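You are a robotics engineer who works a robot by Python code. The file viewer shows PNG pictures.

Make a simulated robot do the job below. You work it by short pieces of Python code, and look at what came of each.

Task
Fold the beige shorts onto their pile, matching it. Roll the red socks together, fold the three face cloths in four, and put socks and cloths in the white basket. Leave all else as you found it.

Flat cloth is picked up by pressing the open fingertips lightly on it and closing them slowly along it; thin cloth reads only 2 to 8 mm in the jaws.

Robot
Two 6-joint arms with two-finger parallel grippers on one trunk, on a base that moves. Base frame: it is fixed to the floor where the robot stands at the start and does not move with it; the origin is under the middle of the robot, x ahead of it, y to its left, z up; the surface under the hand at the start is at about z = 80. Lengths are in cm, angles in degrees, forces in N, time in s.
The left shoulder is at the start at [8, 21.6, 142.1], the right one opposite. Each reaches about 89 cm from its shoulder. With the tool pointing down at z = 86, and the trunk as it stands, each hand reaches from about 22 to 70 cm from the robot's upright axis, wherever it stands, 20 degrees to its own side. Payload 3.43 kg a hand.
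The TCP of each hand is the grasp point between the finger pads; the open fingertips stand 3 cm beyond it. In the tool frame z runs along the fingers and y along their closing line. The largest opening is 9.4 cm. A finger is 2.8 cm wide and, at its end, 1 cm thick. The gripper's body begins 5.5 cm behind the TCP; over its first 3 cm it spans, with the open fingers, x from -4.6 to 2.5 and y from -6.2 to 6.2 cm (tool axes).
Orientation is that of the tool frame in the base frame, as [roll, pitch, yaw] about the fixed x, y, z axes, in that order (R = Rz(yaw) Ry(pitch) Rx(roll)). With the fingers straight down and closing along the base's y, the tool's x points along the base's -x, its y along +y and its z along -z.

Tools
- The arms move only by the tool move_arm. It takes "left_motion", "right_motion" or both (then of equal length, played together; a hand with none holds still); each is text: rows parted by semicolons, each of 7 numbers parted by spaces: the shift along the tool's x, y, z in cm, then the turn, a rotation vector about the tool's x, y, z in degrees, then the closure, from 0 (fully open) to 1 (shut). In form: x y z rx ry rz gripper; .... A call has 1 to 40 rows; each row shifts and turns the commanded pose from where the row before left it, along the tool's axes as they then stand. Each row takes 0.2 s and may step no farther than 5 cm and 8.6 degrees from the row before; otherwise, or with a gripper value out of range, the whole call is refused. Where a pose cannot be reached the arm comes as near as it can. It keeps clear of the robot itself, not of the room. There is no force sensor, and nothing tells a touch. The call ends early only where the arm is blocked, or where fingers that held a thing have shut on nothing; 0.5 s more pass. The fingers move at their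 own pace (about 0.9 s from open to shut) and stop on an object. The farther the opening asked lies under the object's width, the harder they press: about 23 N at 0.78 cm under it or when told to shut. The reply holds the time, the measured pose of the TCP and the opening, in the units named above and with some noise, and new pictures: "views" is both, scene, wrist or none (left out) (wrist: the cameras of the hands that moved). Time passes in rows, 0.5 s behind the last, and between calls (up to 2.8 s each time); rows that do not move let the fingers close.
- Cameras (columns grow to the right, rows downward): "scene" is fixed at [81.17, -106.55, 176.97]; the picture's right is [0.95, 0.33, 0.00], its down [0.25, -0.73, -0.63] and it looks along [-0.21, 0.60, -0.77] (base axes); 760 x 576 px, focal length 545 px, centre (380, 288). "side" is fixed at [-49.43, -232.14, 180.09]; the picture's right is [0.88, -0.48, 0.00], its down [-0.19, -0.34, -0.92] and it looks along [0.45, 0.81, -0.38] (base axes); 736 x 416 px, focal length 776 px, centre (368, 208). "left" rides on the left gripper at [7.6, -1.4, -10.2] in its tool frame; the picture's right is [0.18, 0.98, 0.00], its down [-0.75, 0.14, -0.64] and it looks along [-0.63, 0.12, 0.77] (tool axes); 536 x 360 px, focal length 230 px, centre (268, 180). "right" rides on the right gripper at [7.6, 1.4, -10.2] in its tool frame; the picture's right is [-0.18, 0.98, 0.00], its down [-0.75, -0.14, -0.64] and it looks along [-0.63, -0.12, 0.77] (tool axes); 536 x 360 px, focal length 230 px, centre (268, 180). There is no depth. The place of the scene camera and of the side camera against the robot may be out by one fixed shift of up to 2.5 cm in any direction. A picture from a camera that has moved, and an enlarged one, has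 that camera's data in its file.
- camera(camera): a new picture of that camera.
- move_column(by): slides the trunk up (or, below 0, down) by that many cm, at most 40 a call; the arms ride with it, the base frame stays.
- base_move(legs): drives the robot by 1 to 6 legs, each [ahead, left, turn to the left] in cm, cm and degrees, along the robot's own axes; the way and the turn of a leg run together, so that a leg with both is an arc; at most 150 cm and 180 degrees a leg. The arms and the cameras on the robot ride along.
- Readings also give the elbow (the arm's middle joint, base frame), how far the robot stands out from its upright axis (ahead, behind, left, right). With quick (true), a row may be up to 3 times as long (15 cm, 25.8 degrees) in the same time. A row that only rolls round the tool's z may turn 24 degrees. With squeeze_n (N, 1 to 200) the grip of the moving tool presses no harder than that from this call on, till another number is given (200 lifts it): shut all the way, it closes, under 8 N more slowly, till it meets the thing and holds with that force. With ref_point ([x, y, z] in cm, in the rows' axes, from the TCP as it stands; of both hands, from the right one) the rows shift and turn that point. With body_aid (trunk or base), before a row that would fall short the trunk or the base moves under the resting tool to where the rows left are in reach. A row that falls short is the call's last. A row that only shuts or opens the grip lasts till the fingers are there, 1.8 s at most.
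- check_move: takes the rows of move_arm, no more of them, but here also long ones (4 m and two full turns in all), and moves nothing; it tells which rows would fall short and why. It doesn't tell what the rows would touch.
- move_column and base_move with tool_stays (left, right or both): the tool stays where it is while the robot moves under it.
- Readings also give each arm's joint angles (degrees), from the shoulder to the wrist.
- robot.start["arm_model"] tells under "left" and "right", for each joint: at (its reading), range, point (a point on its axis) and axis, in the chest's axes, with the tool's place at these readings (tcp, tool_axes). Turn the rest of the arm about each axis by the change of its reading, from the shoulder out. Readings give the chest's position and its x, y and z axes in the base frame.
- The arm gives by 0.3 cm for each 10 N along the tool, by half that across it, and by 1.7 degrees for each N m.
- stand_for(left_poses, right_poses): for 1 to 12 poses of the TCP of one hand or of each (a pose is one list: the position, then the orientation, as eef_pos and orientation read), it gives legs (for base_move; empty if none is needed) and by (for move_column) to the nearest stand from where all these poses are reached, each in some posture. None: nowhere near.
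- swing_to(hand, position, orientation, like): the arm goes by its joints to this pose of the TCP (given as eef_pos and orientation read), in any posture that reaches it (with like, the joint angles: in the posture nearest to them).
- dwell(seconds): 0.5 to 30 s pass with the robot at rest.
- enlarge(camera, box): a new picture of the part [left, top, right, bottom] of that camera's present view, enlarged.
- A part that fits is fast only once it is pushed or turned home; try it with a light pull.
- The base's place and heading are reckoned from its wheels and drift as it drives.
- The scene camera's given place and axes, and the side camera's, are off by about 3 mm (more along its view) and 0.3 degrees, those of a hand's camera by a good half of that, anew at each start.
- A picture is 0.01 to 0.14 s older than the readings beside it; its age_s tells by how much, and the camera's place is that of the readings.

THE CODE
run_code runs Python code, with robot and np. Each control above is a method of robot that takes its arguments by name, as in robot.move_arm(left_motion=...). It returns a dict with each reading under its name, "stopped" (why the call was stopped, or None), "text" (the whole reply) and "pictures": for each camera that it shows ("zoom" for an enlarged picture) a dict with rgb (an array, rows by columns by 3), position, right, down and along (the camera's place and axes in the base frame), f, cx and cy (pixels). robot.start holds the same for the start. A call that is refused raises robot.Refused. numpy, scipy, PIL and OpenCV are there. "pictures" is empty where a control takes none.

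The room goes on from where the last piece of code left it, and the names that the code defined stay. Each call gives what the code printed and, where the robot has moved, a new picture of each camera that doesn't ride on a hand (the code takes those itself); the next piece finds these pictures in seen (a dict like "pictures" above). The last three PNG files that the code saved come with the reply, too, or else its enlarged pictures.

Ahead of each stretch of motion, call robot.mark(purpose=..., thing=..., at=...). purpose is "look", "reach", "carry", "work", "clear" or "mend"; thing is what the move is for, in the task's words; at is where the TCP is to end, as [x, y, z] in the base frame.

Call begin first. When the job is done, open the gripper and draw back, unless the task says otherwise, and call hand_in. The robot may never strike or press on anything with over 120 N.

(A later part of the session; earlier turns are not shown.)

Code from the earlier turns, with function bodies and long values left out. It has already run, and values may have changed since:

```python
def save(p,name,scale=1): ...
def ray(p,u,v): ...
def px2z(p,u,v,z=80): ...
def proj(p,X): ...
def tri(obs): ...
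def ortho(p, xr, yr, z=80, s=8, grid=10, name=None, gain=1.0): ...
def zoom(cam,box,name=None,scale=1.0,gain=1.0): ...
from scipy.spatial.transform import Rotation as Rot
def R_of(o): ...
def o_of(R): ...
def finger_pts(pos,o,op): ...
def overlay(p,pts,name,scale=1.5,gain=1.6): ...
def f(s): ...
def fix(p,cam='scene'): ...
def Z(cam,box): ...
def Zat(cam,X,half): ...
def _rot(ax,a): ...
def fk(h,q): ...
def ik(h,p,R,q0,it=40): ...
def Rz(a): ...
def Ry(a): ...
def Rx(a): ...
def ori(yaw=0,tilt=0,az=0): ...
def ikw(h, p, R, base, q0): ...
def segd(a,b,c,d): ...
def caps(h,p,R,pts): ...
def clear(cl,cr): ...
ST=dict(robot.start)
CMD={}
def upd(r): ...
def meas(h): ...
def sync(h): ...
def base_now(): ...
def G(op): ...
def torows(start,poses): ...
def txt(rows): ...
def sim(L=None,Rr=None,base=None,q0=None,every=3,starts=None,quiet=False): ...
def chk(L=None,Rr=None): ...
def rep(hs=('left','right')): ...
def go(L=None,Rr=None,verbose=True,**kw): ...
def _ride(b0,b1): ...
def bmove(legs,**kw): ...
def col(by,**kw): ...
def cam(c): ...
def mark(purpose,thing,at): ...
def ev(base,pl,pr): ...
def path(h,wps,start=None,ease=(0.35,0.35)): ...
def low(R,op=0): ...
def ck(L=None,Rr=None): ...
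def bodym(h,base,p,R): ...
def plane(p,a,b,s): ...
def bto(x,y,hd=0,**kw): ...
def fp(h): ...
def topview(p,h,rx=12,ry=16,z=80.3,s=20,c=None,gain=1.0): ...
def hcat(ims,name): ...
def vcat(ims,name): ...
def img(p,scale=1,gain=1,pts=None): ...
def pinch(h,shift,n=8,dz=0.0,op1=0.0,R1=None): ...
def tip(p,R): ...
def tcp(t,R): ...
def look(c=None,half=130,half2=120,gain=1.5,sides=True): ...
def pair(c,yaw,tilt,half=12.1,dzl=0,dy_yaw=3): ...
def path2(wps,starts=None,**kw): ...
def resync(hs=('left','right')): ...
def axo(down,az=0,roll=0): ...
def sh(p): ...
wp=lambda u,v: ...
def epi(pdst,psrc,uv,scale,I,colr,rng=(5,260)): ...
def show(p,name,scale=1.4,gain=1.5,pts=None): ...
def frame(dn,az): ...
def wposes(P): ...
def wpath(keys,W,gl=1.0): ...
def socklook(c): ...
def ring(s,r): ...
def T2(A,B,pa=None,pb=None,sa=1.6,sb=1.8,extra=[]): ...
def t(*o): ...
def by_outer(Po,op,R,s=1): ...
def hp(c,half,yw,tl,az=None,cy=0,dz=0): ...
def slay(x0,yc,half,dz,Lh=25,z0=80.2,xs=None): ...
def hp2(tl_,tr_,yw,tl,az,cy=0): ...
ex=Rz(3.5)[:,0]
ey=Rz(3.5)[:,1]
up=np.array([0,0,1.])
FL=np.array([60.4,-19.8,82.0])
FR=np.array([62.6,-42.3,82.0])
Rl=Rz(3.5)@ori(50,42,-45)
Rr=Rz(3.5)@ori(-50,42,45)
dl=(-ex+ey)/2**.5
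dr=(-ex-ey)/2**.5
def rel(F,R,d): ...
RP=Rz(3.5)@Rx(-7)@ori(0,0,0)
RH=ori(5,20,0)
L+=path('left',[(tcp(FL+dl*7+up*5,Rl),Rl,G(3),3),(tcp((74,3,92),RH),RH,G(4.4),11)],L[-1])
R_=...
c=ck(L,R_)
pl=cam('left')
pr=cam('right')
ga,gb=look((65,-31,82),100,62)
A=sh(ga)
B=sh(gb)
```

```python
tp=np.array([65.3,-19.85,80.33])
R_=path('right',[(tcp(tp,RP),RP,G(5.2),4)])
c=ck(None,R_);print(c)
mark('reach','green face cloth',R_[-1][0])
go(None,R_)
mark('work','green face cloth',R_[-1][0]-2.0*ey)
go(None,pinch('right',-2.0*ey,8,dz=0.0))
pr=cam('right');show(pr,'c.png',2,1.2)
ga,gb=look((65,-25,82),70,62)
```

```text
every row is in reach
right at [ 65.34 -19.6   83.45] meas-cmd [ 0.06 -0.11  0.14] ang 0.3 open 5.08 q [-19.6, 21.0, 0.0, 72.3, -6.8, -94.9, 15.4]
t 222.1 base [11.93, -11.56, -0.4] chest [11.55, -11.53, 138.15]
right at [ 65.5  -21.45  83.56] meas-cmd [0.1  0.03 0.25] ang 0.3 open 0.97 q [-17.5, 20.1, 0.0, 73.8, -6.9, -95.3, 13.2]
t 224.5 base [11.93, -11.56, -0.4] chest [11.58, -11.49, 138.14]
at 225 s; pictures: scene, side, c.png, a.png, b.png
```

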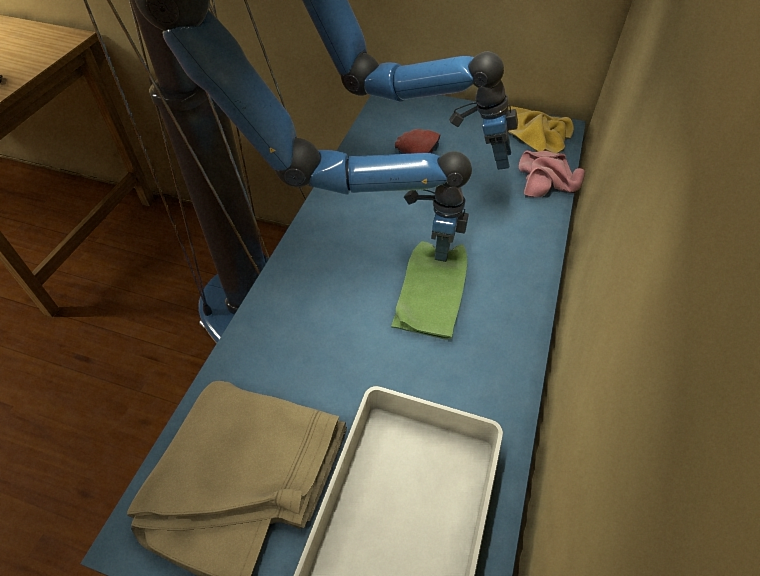

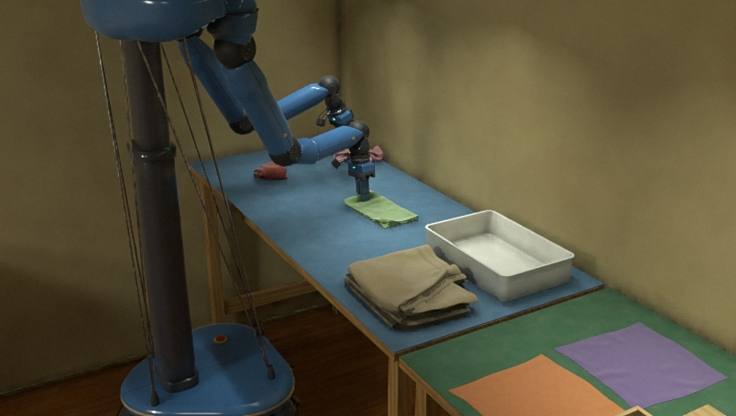

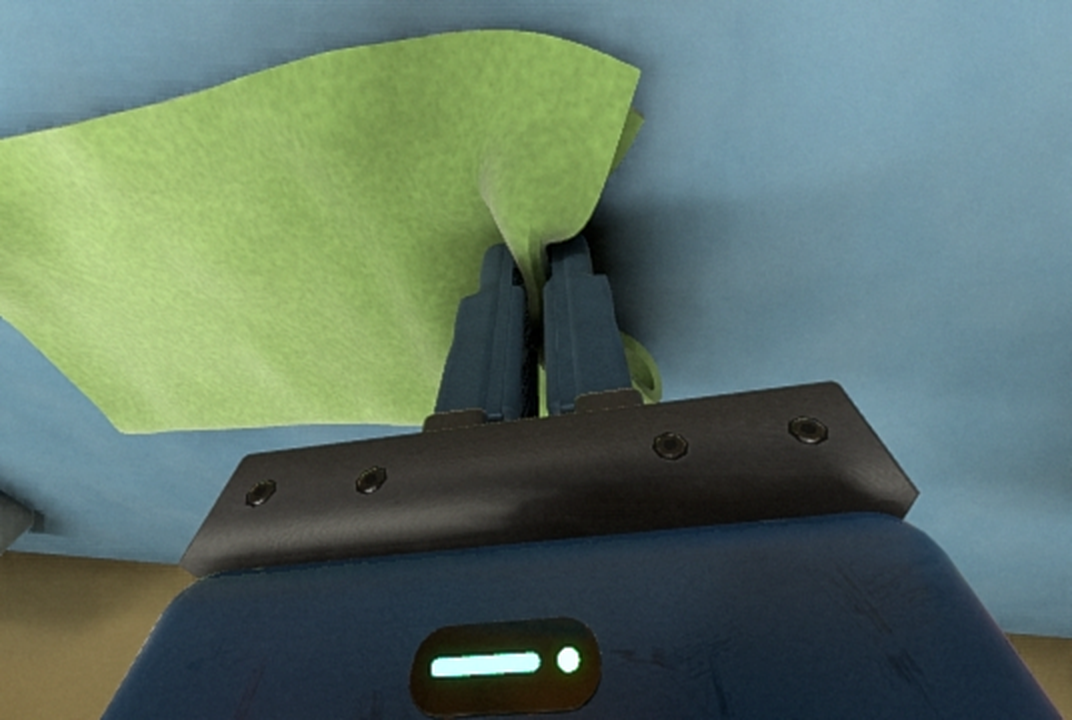

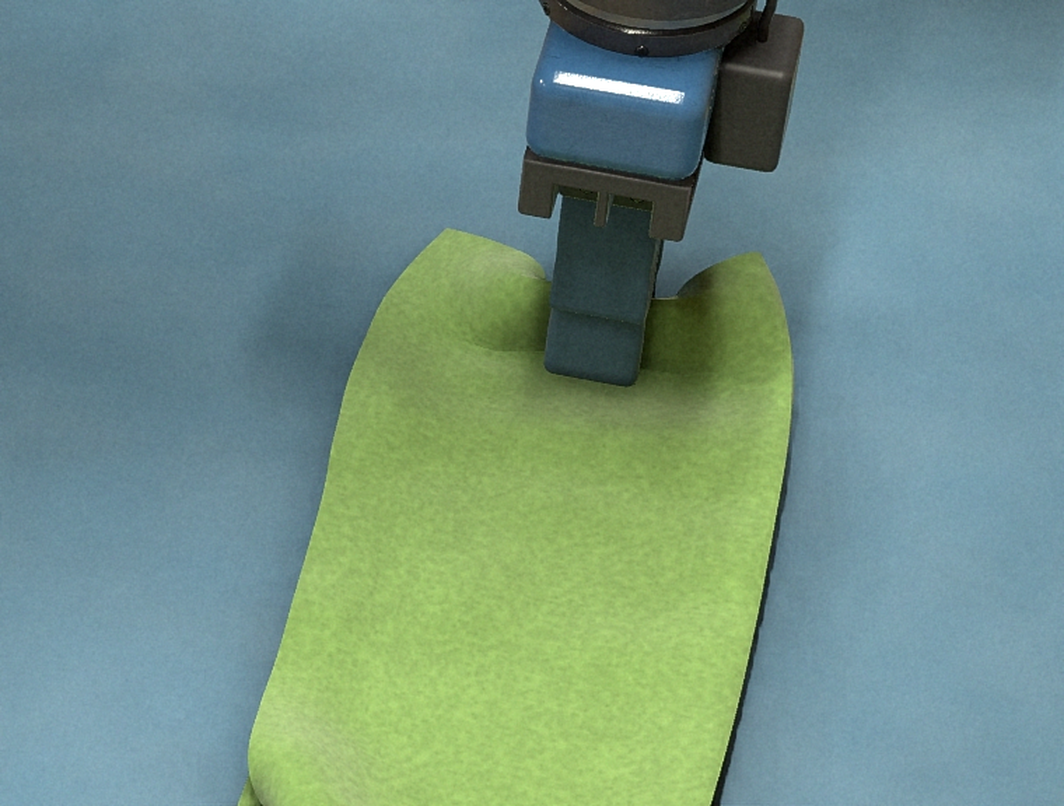

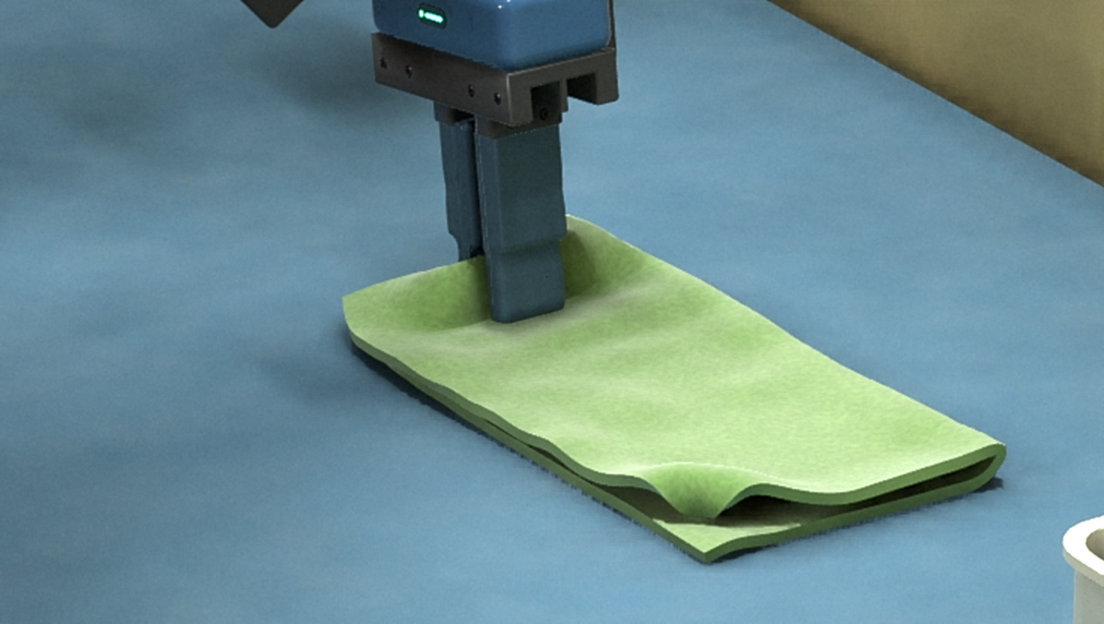

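```python
B=sh(gb)
print(px2z(B,706/1.5,553/1.5,80.5),px2z(B,1003/1.5,445/1.5,81.45))
t0=tip(*CMD['right'][:2]);print(t0)
def RF(a,tl=0): return Rz(3.5)@Rx(a)@ori(0,tl,0)
R_=path('right',[(tcp(t0-1.2*ey+up*4,RF(-3)),RF(-3),1,3),(tcp(t0-5*ey+up*8.3,RF(8)),RF(8),1,3),(tcp(t0-10*ey+up*9.3,RF(20)),RF(20),1,3)])
c=ck(None,R_);print(c)
if 'every row' in c:
    mark('work','green face cloth',R_[-1][0])
    go(None,R_)
    pr=cam('right');pl=cam('left');hcat([img(pl,1.5,1.3),img(pr,1.5,1.3)],'c.png')
    ga,gb=look((65,-33,85),80,62)
```

```text
[ 60.55478751 -44.21247477  80.5       ] [ 73.53300787 -42.97877806  81.45      ]
[ 65.42209708 -21.8462696   80.33      ]
every row is in reach
right at [ 66.13 -33.01  92.46] meas-cmd [ 0.03 -0.16  0.01] ang 0.4 open 0.8 q [8.0, 20.3, 0.0, 87.7, 20.9, -110.7, -4.6]
t 226.8 base [11.93, -11.56, -0.4] chest [11.67, -11.54, 138.14]
at 227 s; pictures: scene, side, c.png, a.png, b.png
```

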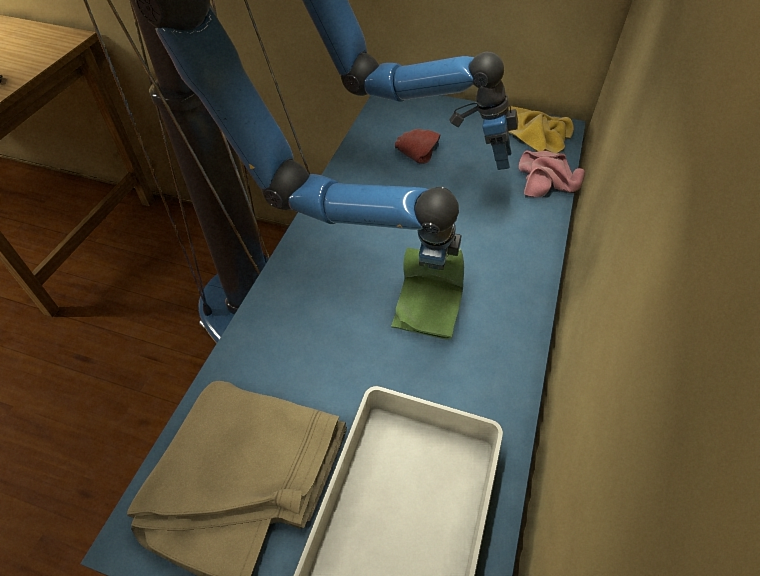

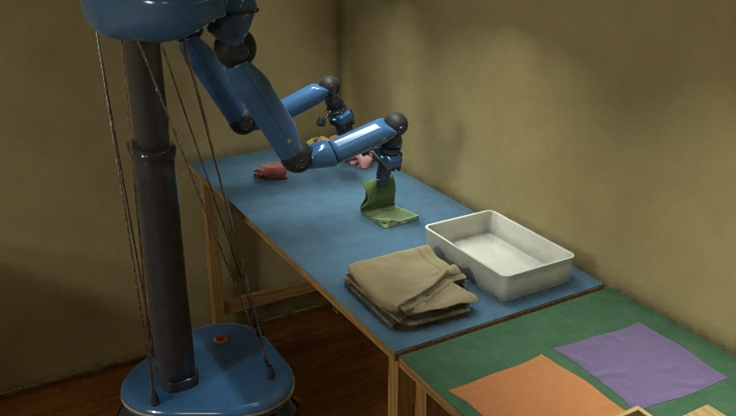

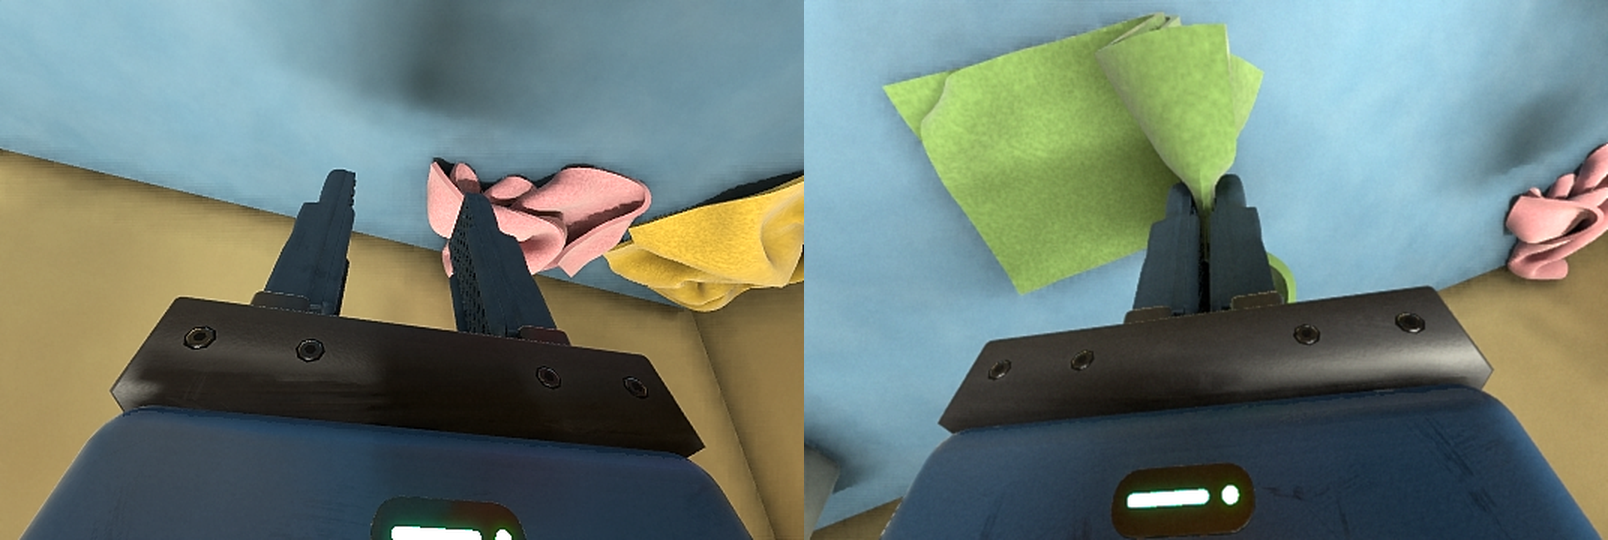

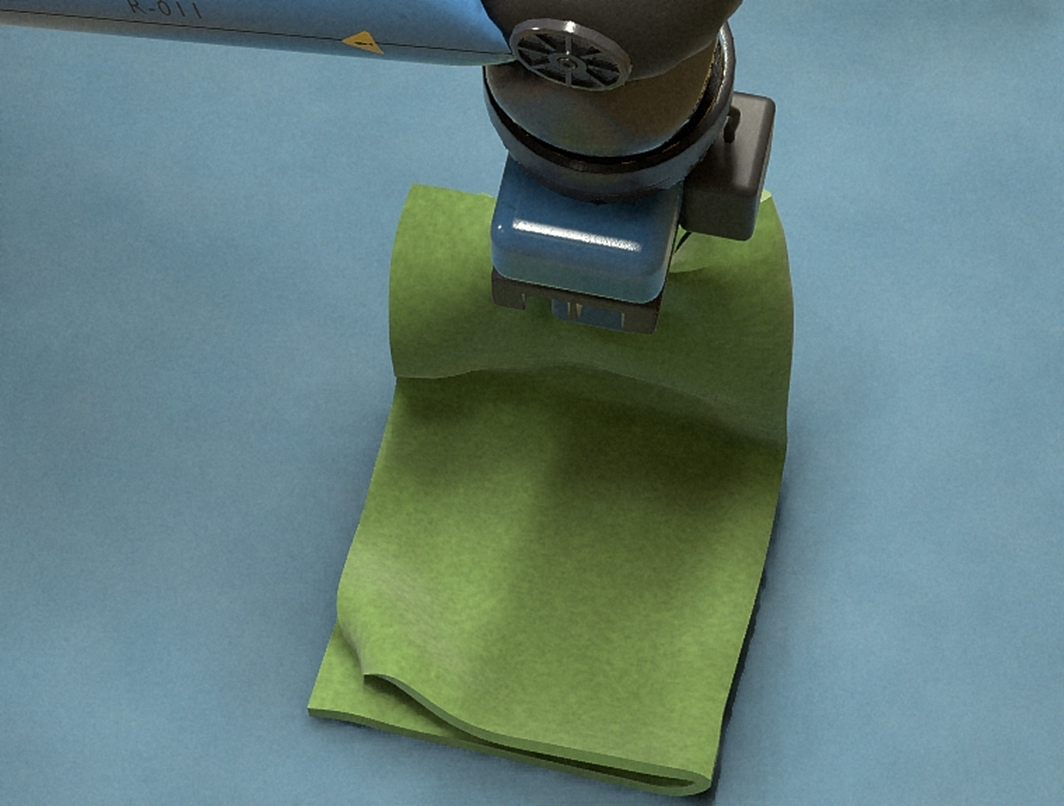

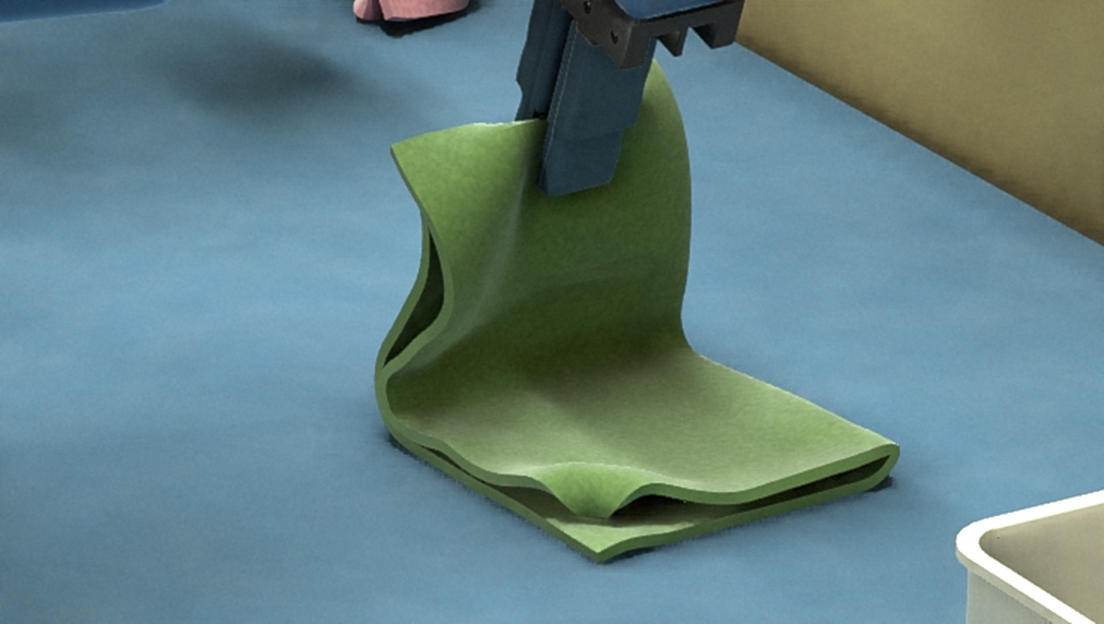

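```python
R_=path('right',[(tcp(t0-14.2*ey+up*7.3,RF(31)),RF(31),1,3),(tcp(t0-18*ey+up*3.0,RF(45)),RF(45),1,4)])
c=ck(None,R_);print(c)
if 'every row' in c:
    mark('work','green face cloth',R_[-1][0])
    go(None,R_)
    pr=cam('right');show(pr,'c.png',2,1.2)
    ga,gb=look((66,-37,83),70,62)
```

```text
every row is in reach
right at [ 66.66 -42.08  85.45] meas-cmd [ 0.01 -0.15 -0.  ] ang 0.4 open 0.8 q [25.7, 32.9, 0.0, 46.2, 39.0, -101.6, -29.2]
t 228.7 base [11.93, -11.56, -0.4] chest [11.68, -11.55, 138.13]
at 229 s; pictures: scene, side, c.png, a.png, b.png
```

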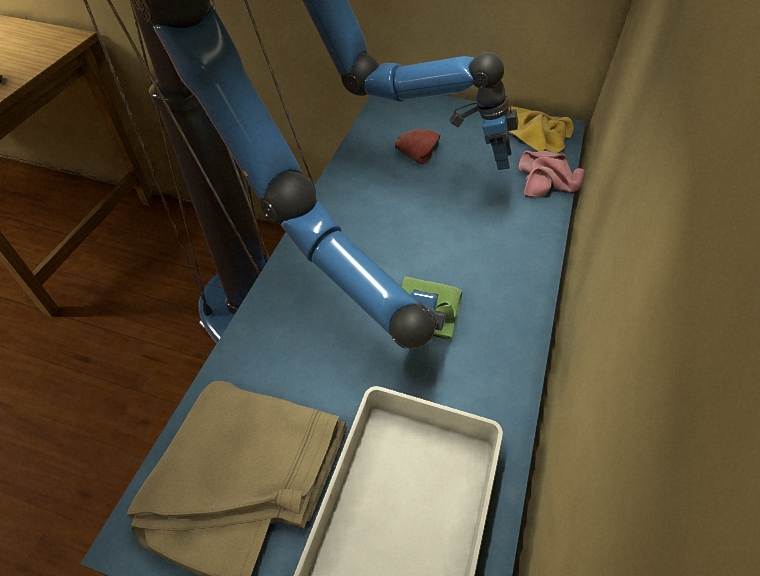

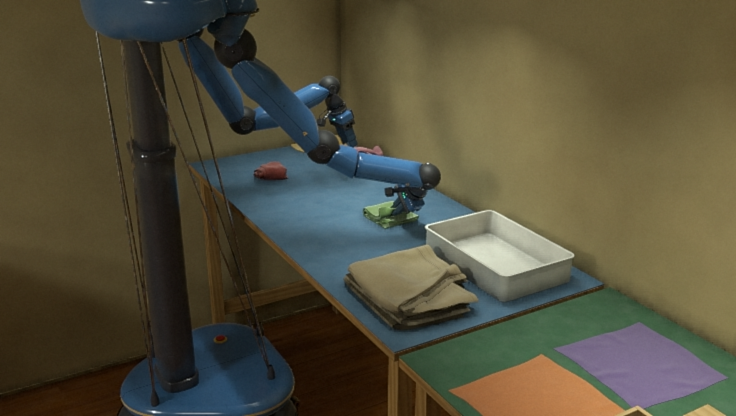

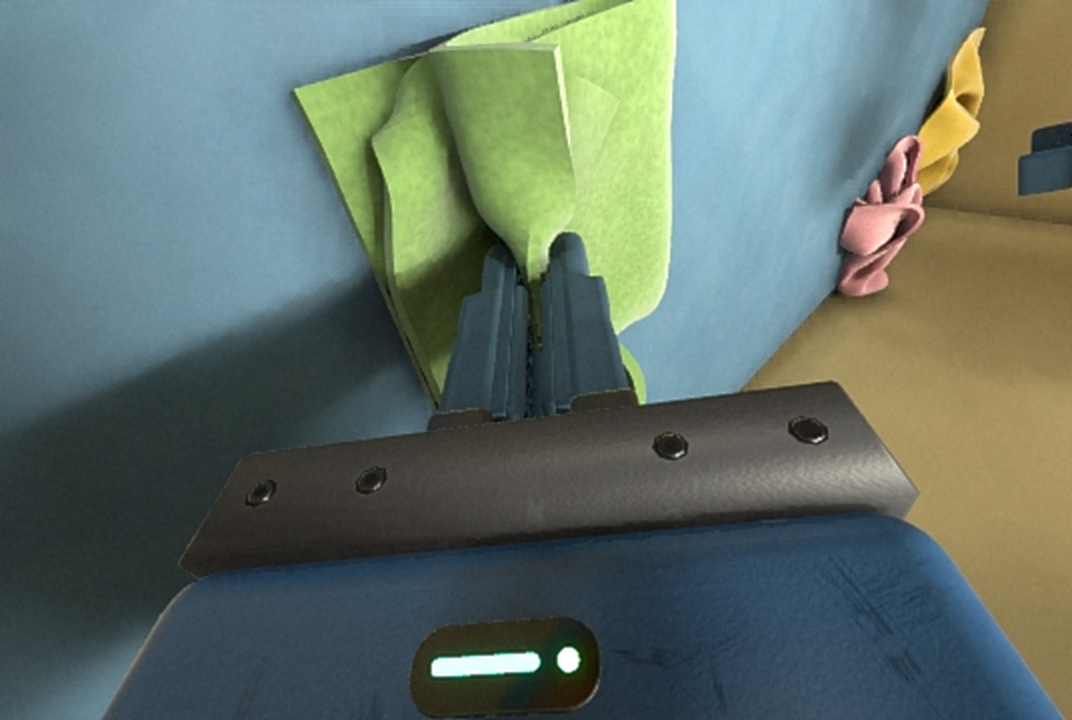

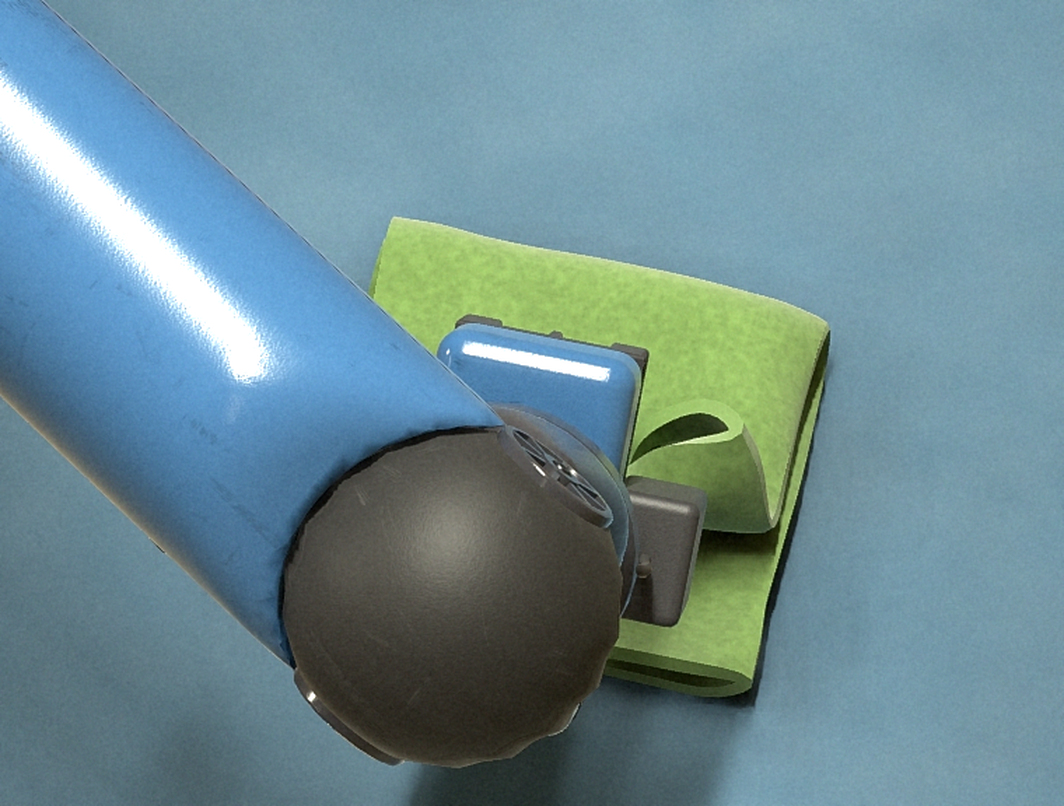

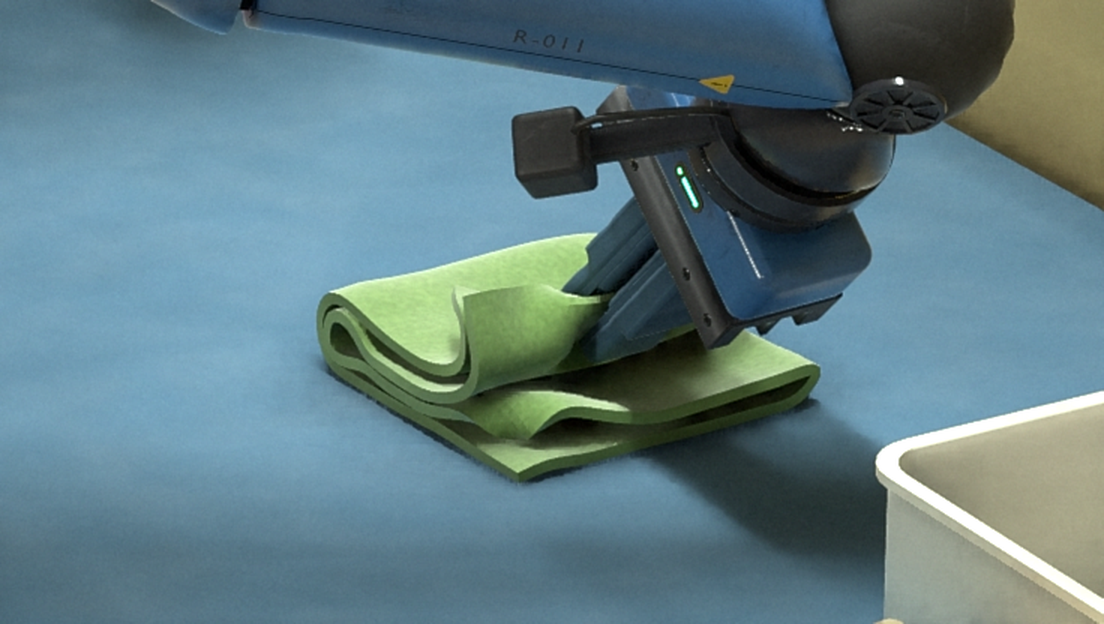

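```python
A=sh(ga);B=sh(gb)
print('fold near top',t((A,1.4,393,217),(B,1.5,330,294)))
print('fold far',px2z(A,830/1.4,325/1.4,82.5))
print('near corner low',t((B,1.5,518,474),(pr,2,294,90)))
print('far corner low',t((A,1.4,753,678),(B,1.5,820,366)))
print('flap near corner',t((B,1.5,465,295),(pr,2,556,46)))
# profile of the near side, on the plane of the near edge
def onplane(p,u,v,X0,n):
    o,d=ray(p,u,v);return o+d*((np.array(X0)-o)@n)/(d@n)
X0=(60.55,-44.2,80.5)
outer=[(518,478),(420,420),(330,365),(318,330),(328,298),(360,325),(400,355),(440,374),(462,365),(457,290)]
P=np.array([onplane(B,u/1.5,v/1.5,X0,ex) for u,v in outer]);print(np.round(P,1),np.cumsum(np.linalg.norm(np.diff(P,axis=0),axis=1)))
```

```text
fold near top (array([ 59.65, -32.21,  83.02]), array([0.06, 0.06]))
fold far [ 72.75100128 -31.63940166  82.5       ]
near corner low (array([ 60.33, -44.19,  80.53]), array([0.17, 0.17]))
far corner low (array([ 73.52, -43.48,  81.51]), array([0.14, 0.14]))
flap near corner (array([ 60.12, -40.98,  86.17]), array([0.07, 0.07]))
[[ 60.5 -44.2  80.3]
 [ 60.2 -37.9  80.2]
 [ 59.8 -31.8  80.1]
 [ 59.7 -31.   81.2]
 [ 59.8 -31.7  82.7]
 [ 59.9 -33.9  82.4]
 [ 60.1 -36.5  82.2]
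 [ 60.2 -39.1  82.4]
 [ 60.3 -40.6  83.3]
 [ 60.3 -40.2  86. ]] [ 6.3087594  12.3347963  13.69377254 15.34509097 17.52626796 20.19844376
 22.82511875 24.47784456 27.22899465]
at 229 s; pictures: none, as the robot has not moved
```

```python
zl=Z('left',[265,85,385,185]);show(zl,'a.png',1.5,1.2)
pa=Zat('scene',(85,17,83),63)
PA=sh(pa)
o,d=ray(PA,378/1.6,708/1.6)
pts=np.array([o+d*(z-o[2])/d[2] for z in (80,80.5,81,81.5,82)])
print(np.round(pts,2),proj(zl,pts)*1.5)
```

```text
[[80.26  7.76 80.  ]
 [80.26  7.15 80.5 ]
 [80.26  6.54 81.  ]
 [80.26  5.93 81.5 ]
 [80.26  5.32 82.  ]] [[277.79741199 113.31194686]
 [251.35929461 121.70972174]
 [224.20220749 130.33586938]
 [196.2964184  139.19983391]
 [167.61053278 148.31158745]]
at 229 s; pictures: a.png
```

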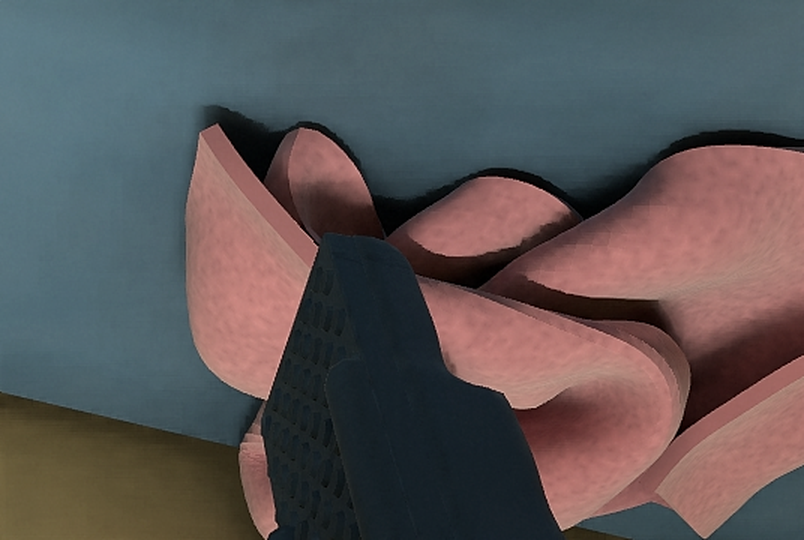

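```python
def curve3(pA,sA,ptsA,pB,sB,ptsB):
    """match points of a curve in A to a polyline in B"""
    ptsB=np.array(ptsB,float);dense=np.vstack([np.linspace(a,b,30) for a,b in zip(ptsB[:-1],ptsB[1:])]);out=[]
    for u,v in ptsA:
        rs=[tri([(pA,u/sA,v/sA),(pB,x/sB,y/sB)]) for x,y in dense];k=np.argmin([r[1][0] for r in rs])
        out.append(list(np.round(rs[k][0],2))+[round(rs[k][1][0],2)])
    return np.array(out)
print(curve3(zl,1.5,[(200,133),(235,185),(275,235),(310,272)],PA,1.6,[(386,708),(396,650),(412,590),(440,520),(475,475),(520,458)]))
print(curve3(zl,1.5,[(200,133),(192,170),(187,210),(187,260)],PA,1.6,[(378,708),(450,728),(530,736),(600,680),(640,600)]))
print('roll',t((zl,1.5,300,128),(PA,1.6,381,668)))
```

```text
[[8.039e+01 6.080e+00 8.130e+01 1.300e-01]
 [8.035e+01 6.870e+00 8.244e+01 0.000e+00]
 [8.033e+01 7.770e+00 8.357e+01 1.000e-02]
 [8.041e+01 8.580e+00 8.426e+01 1.000e-02]]
[[8.024e+01 6.010e+00 8.138e+01 5.000e-02]
 [8.142e+01 6.210e+00 8.118e+01 1.000e-02]
 [8.282e+01 6.540e+00 8.095e+01 1.000e-02]
 [8.447e+01 7.100e+00 8.093e+01 2.000e-02]]
roll (array([79.98,  8.21, 80.83]), array([0.16, 0.16]))
at 229 s; pictures: none, as the robot has not moved
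```

```python
t1=t0-18*ey;t1[2]=0
def S(d,z,a,op): return (tcp(t1-d*ey+up*z,RF(a)),RF(a),G(op))
R_=[S(.3,82.95,45,0),S(.5,82.8,45,1.3),S(.7,82.9,44,2.0),S(1.2,83.0,42,2.6),S(2.2,83.0,39,2.8),S(3.5,82.9,36,2.8),S(5,82.8,34,2.8),S(6.5,83.0,33,2.8)]
R_+=path('right',[(tcp(t1-8.5*ey+up*86,RF(35,5)),RF(35,5),G(2.8),2),(tcp((64,-44,91),axo(45,62,88)),axo(45,62,88),G(2.8),5)],R_[-1])
c=ck(None,R_);print(c);sim(None,R_)
if 'every row' in c:
    mark('clear','green face cloth',R_[-1][0])
    go(None,R_)
    pr=cam('right');show(pr,'c.png',2,1.2)
    ga,gb=look((66,-37,83),70,62)
```

```text
every row is in reach
 0 |r p[67, -42, 85] q[26, 34, 43, 39, -101, -30] ez110 dq3 clr30
 3 |r p[67, -43, 85] q[26, 33, 46, 36, -101, -29] ez110 dq2 clr30
 6 |r p[67, -46, 85] q[27, 33, 49, 29, -100, -30] ez110 dq2 clr30
 9 |r p[67, -50, 88] q[31, 33, 56, 32, -104, -30] ez110 dq4 clr30
12 |r p[65, -48, 92] q[34, 22, 77, 42, -106, -10] ez106 dq8 clr30
14 |r p[63, -46, 93] q[35, 15, 88, 46, -104, 3] ez104 dq6 clr30
right rows 15 max step 1.9 cm 5.7 deg; worst ik 0.01, min clearance 30.1
right at [ 63.02 -45.96  93.18] meas-cmd [ 0.02 -0.09  0.06] ang 0.2 open 2.91 q [34.7, 15.0, 0.0, 88.0, 46.5, -104.0, 2.4]
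t 232.1 base [11.92, -11.56, -0.4] chest [11.61, -11.51, 138.14]
at 232 s; pictures: scene, side, c.png, a.png, b.png
```

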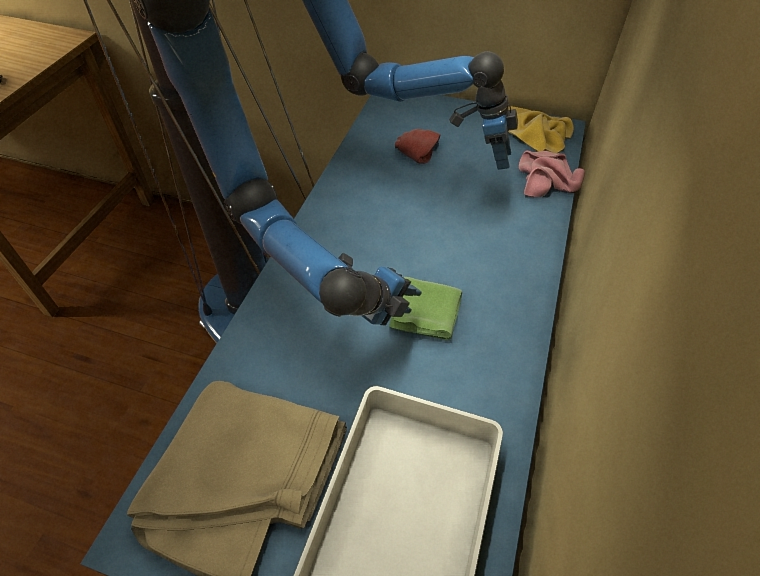

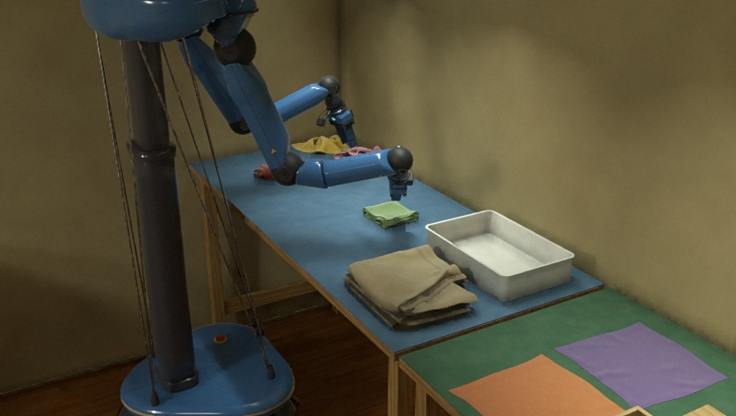

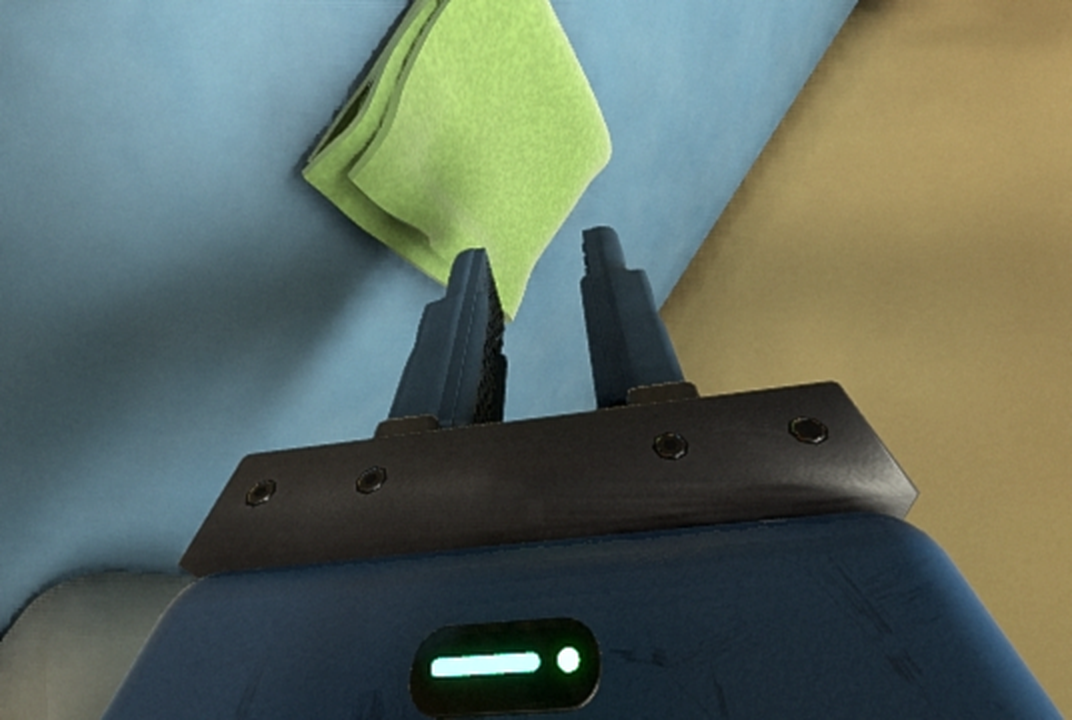

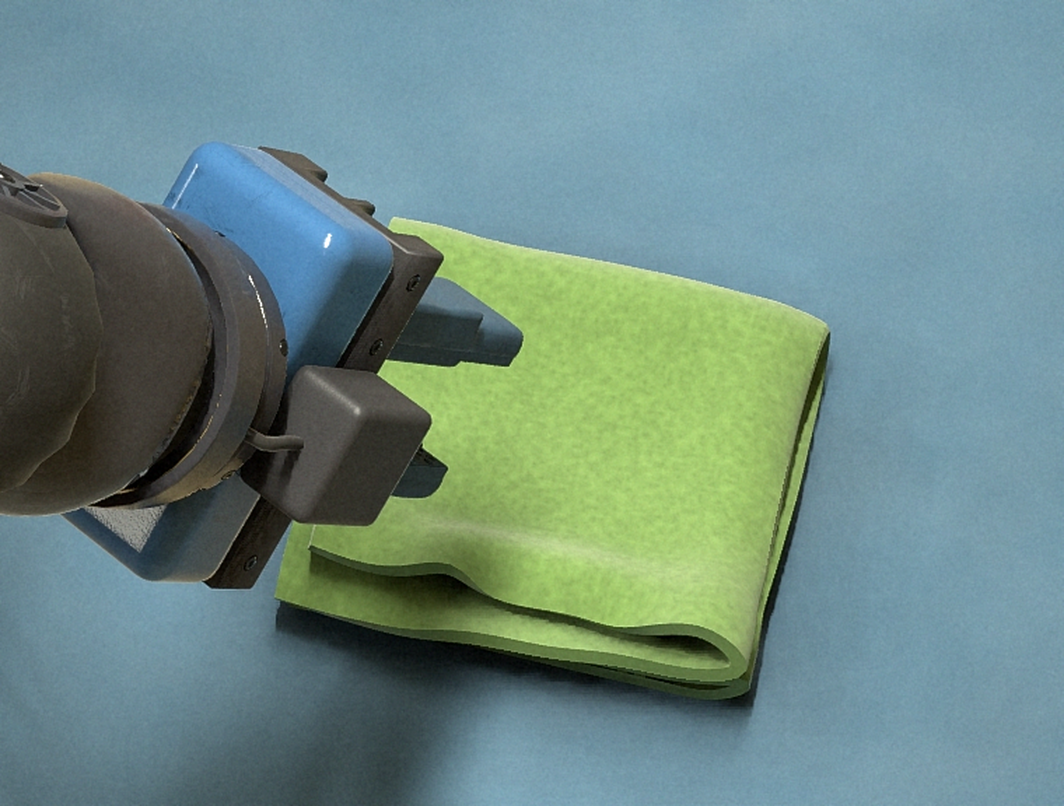

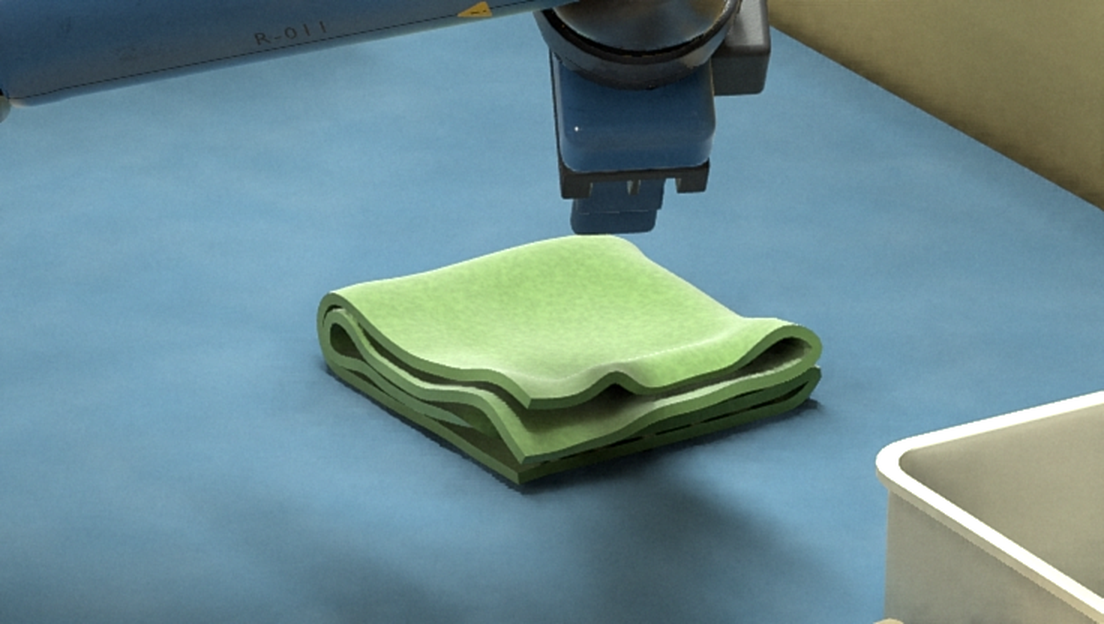

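```python
print({k:v for k,v in ST.items() if 'out' in k or 'elbow' in k})
e1=np.array([0,.62,.785]);e2=np.array([.97,.2,-.13]);e2-=e1*(e1@e2);e2/=np.linalg.norm(e2);n=np.cross(e2,e1);print(e2,n)
a=np.radians(27);zt=np.cos(a)*e2-np.sin(a)*e1;xt=np.sin(a)*e2+np.cos(a)*e1
RP1=np.column_stack([xt,np.cross(zt,xt),zt]);print(np.round(RP1,2))
P1=np.array([80.3,6.0,81.35]);tg=P1+2.4*e2+1.5*e1-.2*n
print(tg,tcp(tg,RP1)[2]-low(RP1,2.2))
print(robot.stand_for(right_poses=[list(tcp(tg,RP1))+list(Rot.from_matrix(RP1).as_euler('xyz',degrees=True))]))
for by in (3,5,7):
    print(by,ikw('right',tcp(tg,RP1),RP1,[11.9,by,-0.4,138.14],np.array([-30,30,50,-30,-40,100.])) if False else '')
print(base_now())
```

```text
{'left_elbow': [35.7, 7.6, 105.5], 'right_elbow': [30.1, -40.6, 104.1], 'stands out': [64.0, 40.0, 38.0, 53.0], "left joints allow a turn about the tool's z of": [180.0, -160.0], "right joints allow a turn about the tool's z of": [170.0, -170.0]}
[ 0.97130315  0.18664141 -0.14742855] [ 0.2379192  -0.76247297  0.60220795]
[[ 0.44  0.24  0.87]
 [ 0.64 -0.76 -0.12]
 [ 0.63  0.6  -0.49]]
[82.58354372  7.53043397 82.0532299 ] 80.11981842467615
{'stopped': None, 'text': 'legs: [[0.0, 15.0, 0.0]]\nby: -30.0', 'legs': [[0.0, 15.0, 0.0]], 'by': -30.0, 'pictures': {}}
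3 
5 
7 
(11.61, -11.51, np.float64(-0.2864765102770745), 138.14)
at 232 s; pictures: scene, side
```

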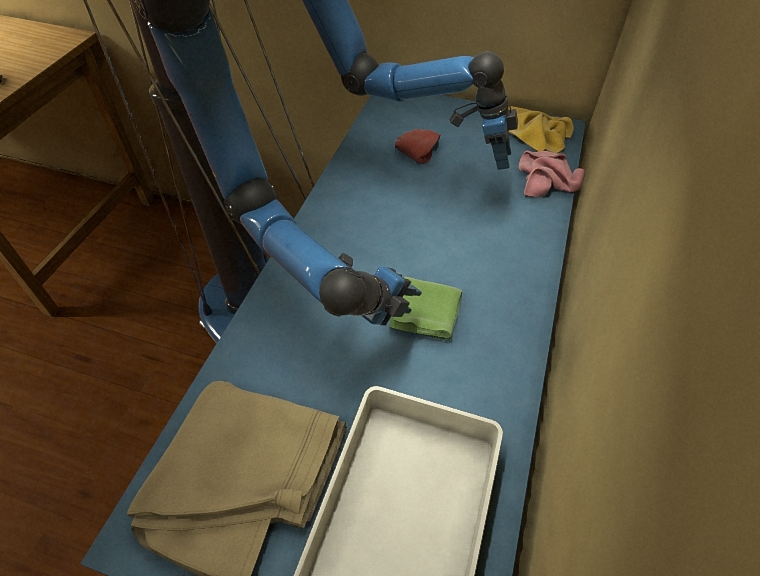

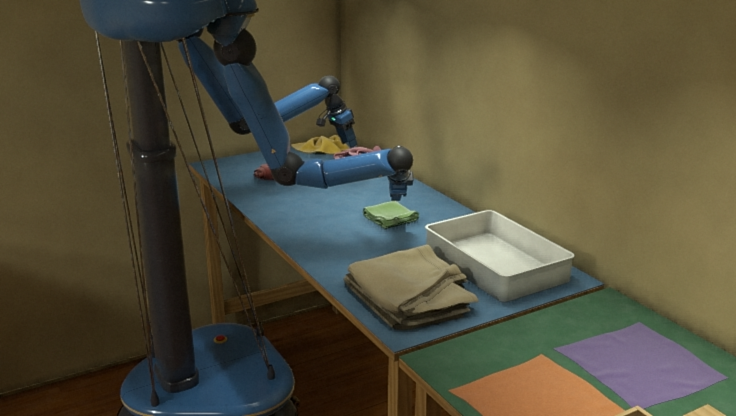

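```python
b=(11.61,5.0,-0.29,138.14);dy=np.array([0,16.55,0])
st={h:(CMD[h][0]+dy,CMD[h][1],CMD[h][2]) for h in CMD}
RP1=Rz(8)@np.column_stack([xt,np.cross(zt,xt),zt])
pre=tg-4.5*RP1[:,2]
R_=path('right',[(tcp(pre+[-5,-4,5],RP1),Rz(12)@RP1,G(2.4),9),(tcp(pre,RP1),RP1,G(2.4),4),(tcp(tg,RP1),RP1,G(2.4),3)],st['right'])
RL0=ori(20,35,-20)
L=path('left',[(tcp((68,24,97),RL0),RL0,G(4),16)],st['left'])
sim(L,R_,base=b,starts=st)
```

```text
0 |l p[73, 20, 95] q[-8, 20, 93, -2, -92, 14] ez105 dq1 |r p[63, -27, 93] q[33, 12, 91, 49, -99, 12] ez103 dq10 clr30
 3 |l p[72, 21, 96] q[-6, 17, 98, 1, -92, 15] ez105 dq2 |r p[66, -16, 92] q[17, -1, 102, 48, -70, 46] ez102 dq13 clr28
 6 |l p[70, 22, 97] q[-4, 13, 104, 4, -92, 16] ez104 dq2 |r p[69, -2, 92] q[-13, -3, 99, 16, -38, 106] ez102 dq25 clr14
 9 |l p[69, 23, 98] q[-1, 10, 110, 7, -92, 18] ez103 dq2 |r p[72, 5, 90] q[-28, 7, 85, -28, -36, 169] ez103 dq10 clr7
10 |l p[68, 23, 98] q[0, 9, 112, 8, -92, 18] ez103 dq2 |r p[73, 6, 88] q[-30, 10, 78, -37, -35, 172] ez103 dq9 ERR2.8 clr7
11 |l p[68, 24, 99] q[1, 8, 113, 9, -92, 18] ez103 dq2 |r p[75, 7, 87] q[-31, 14, 70, -45, -35, 172] ez104 dq8 ERR6.4 clr7
12 |l p[67, 24, 99] q[2, 7, 114, 10, -91, 19] ez103 dq1 |r p[76, 7, 86] q[-32, 18, 62, -52, -35, 172] ez105 dq8 ERR9.6 clr7
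13 |l p[67, 24, 99] q[2, 7, 116, 11, -91, 19] ez103 dq1 |r p[78, 7, 85] q[-31, 22, 55, -56, -32, 172] ez106 dq7 ERR11.0 clr8
14 |l p[67, 24, 99] q[3, 6, 117, 12, -90, 20] ez102 dq1 |r p[79, 8, 84] q[-30, 25, 47, -61, -29, 172] ez107 dq8 ERR12.9 clr8
15 |l p[66, 25, 99] q[4, 5, 117, 13, -90, 20] ez102 dq1 |r p[80, 8, 84] q[-30, 28, 42, -65, -28, 172] ez108 dq6 ERR14.5 clr9
left rows 16 max step 0.8 cm 1.5 deg; right rows 16 max step 4.9 cm 9.8 deg; worst ik 14.54, min clearance 6.5
at 232 s; pictures: none, as the robot has not moved
```

```python
for az,dn,ro in [(0,30,135),(8,30,130),(12,30,128),(16,30,128),(20,32,125),(12,35,125),(12,30,118)]:
    R=axo(dn,az,ro)
    R_=path('right',[(tcp(tg-4.5*R[:,2]+[-5,-4,5],R),Rz(12)@R,G(2.4),10),(tcp(tg-4.5*R[:,2],R),R,G(2.4),4),(tcp(tg,R),R,G(2.4),3)],st['right'])
    print(az,dn,ro,'n.z',round(n@R[:,2],2),'n.x',round(n@R[:,0],2),'low',round(tcp(tg,R)[2]-low(R,2.2),2))
    sim(None,R_,base=b,starts=st,every=100)
```

```text
0 30 135 n.z -0.1 n.x -0.09 low 80.13
 0 |r p[63, -28, 93] q[33, 12, 91, 49, -99, 11] ez103 dq9 clr30
11 |r p[73, 6, 89] q[-30, 11, 78, -36, -37, 172] ez103 dq8 ERR2.1 clr2
12 |r p[75, 7, 87] q[-32, 15, 70, -44, -36, 172] ez104 dq8 ERR5.6 clr0
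13 |r p[76, 8, 86] q[-32, 19, 62, -51, -36, 172] ez105 dq8 ERR8.7 clr0
14 |r p[78, 8, 85] q[-31, 22, 55, -54, -33, 172] ez106 dq7 ERR10.1 clr1
15 |r p[79, 8, 84] q[-30, 26, 48, -59, -30, 172] ez107 dq8 ERR11.8 clr2
16 |r p[80, 8, 84] q[-30, 28, 42, -63, -28, 172] ez108 dq6 ERR13.4 clr3
right rows 17 max step 4.4 cm 8.8 deg; worst ik 13.41, min clearance 0.2
8 30 130 n.z -0.19 n.x -0.23 low 80.1
 0 |r p[63, -28, 93] q[33, 12, 90, 48, -100, 10] ez104 dq8 clr30
13 |r p[76, 7, 86] q[-28, 16, 66, -38, -29, 172] ez104 dq9 ERR1.0 clr2
14 |r p[78, 7, 85] q[-28, 19, 59, -41, -26, 172] ez105 dq7 ERR2.2 clr2
15 |r p[79, 7, 84] q[-27, 23, 52, -46, -23, 172] ez106 dq7 ERR3.9 clr2
16 |r p[80, 7, 84] q[-27, 25, 47, -50, -21, 172] ez107 dq5 ERR5.4 clr3
right rows 17 max step 4.2 cm 7.6 deg; worst ik 5.41, min clearance 1.5
12 30 128 n.z -0.24 n.x -0.28 low 80.09
 0 |r p[63, -28, 93] q[33, 12, 90, 48, -100, 10] ez104 dq7 clr30
16 |r p[80, 7, 84] q[-25, 24, 49, -40, -17, 172] ez107 dq5 clr3
right rows 17 max step 4.2 cm 7.1 deg; worst ik 0.27, min clearance 2.3
16 30 128 n.z -0.29 n.x -0.3 low 80.09
 0 |r p[63, -28, 93] q[33, 13, 90, 48, -100, 10] ez104 dq7 clr30
16 |r p[80, 7, 84] q[-23, 24, 50, -25, -15, 155] ez106 dq5 clr4
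right rows 17 max step 4.1 cm 6.8 deg; worst ik 0.01, min clearance 3.0
20 32 125 n.z -0.35 n.x -0.37 low 80.13
 0 |r p[63, -28, 93] q[33, 13, 90, 48, -101, 9] ez104 dq7 clr30
16 |r p[80, 7, 84] q[-22, 24, 51, -4, -17, 129] ez106 dq5 clr4
right rows 17 max step 4.1 cm 6.2 deg; worst ik 0.00, min clearance 3.2
12 35 125 n.z -0.28 n.x -0.34 low 80.2
 0 |r p[63, -28, 93] q[33, 12, 90, 48, -100, 10] ez104 dq7 clr30
16 |r p[80, 7, 84] q[-25, 25, 51, -26, -24, 156] ez107 dq5 clr3
right rows 17 max step 4.2 cm 6.8 deg; worst ik 0.01, min clearance 1.0
12 30 118 n.z -0.24 n.x -0.44 low 80.08
 0 |r p[63, -28, 93] q[33, 12, 90, 48, -100, 9] ez104 dq6 clr30
16 |r p[80, 7, 84] q[-25, 24, 49, -40, -17, 163] ez107 dq5 clr4
right rows 17 max step 4.2 cm 6.3 deg; worst ik 0.01, min clearance 2.7
at 232 s; pictures: none, as the robot has not moved
```

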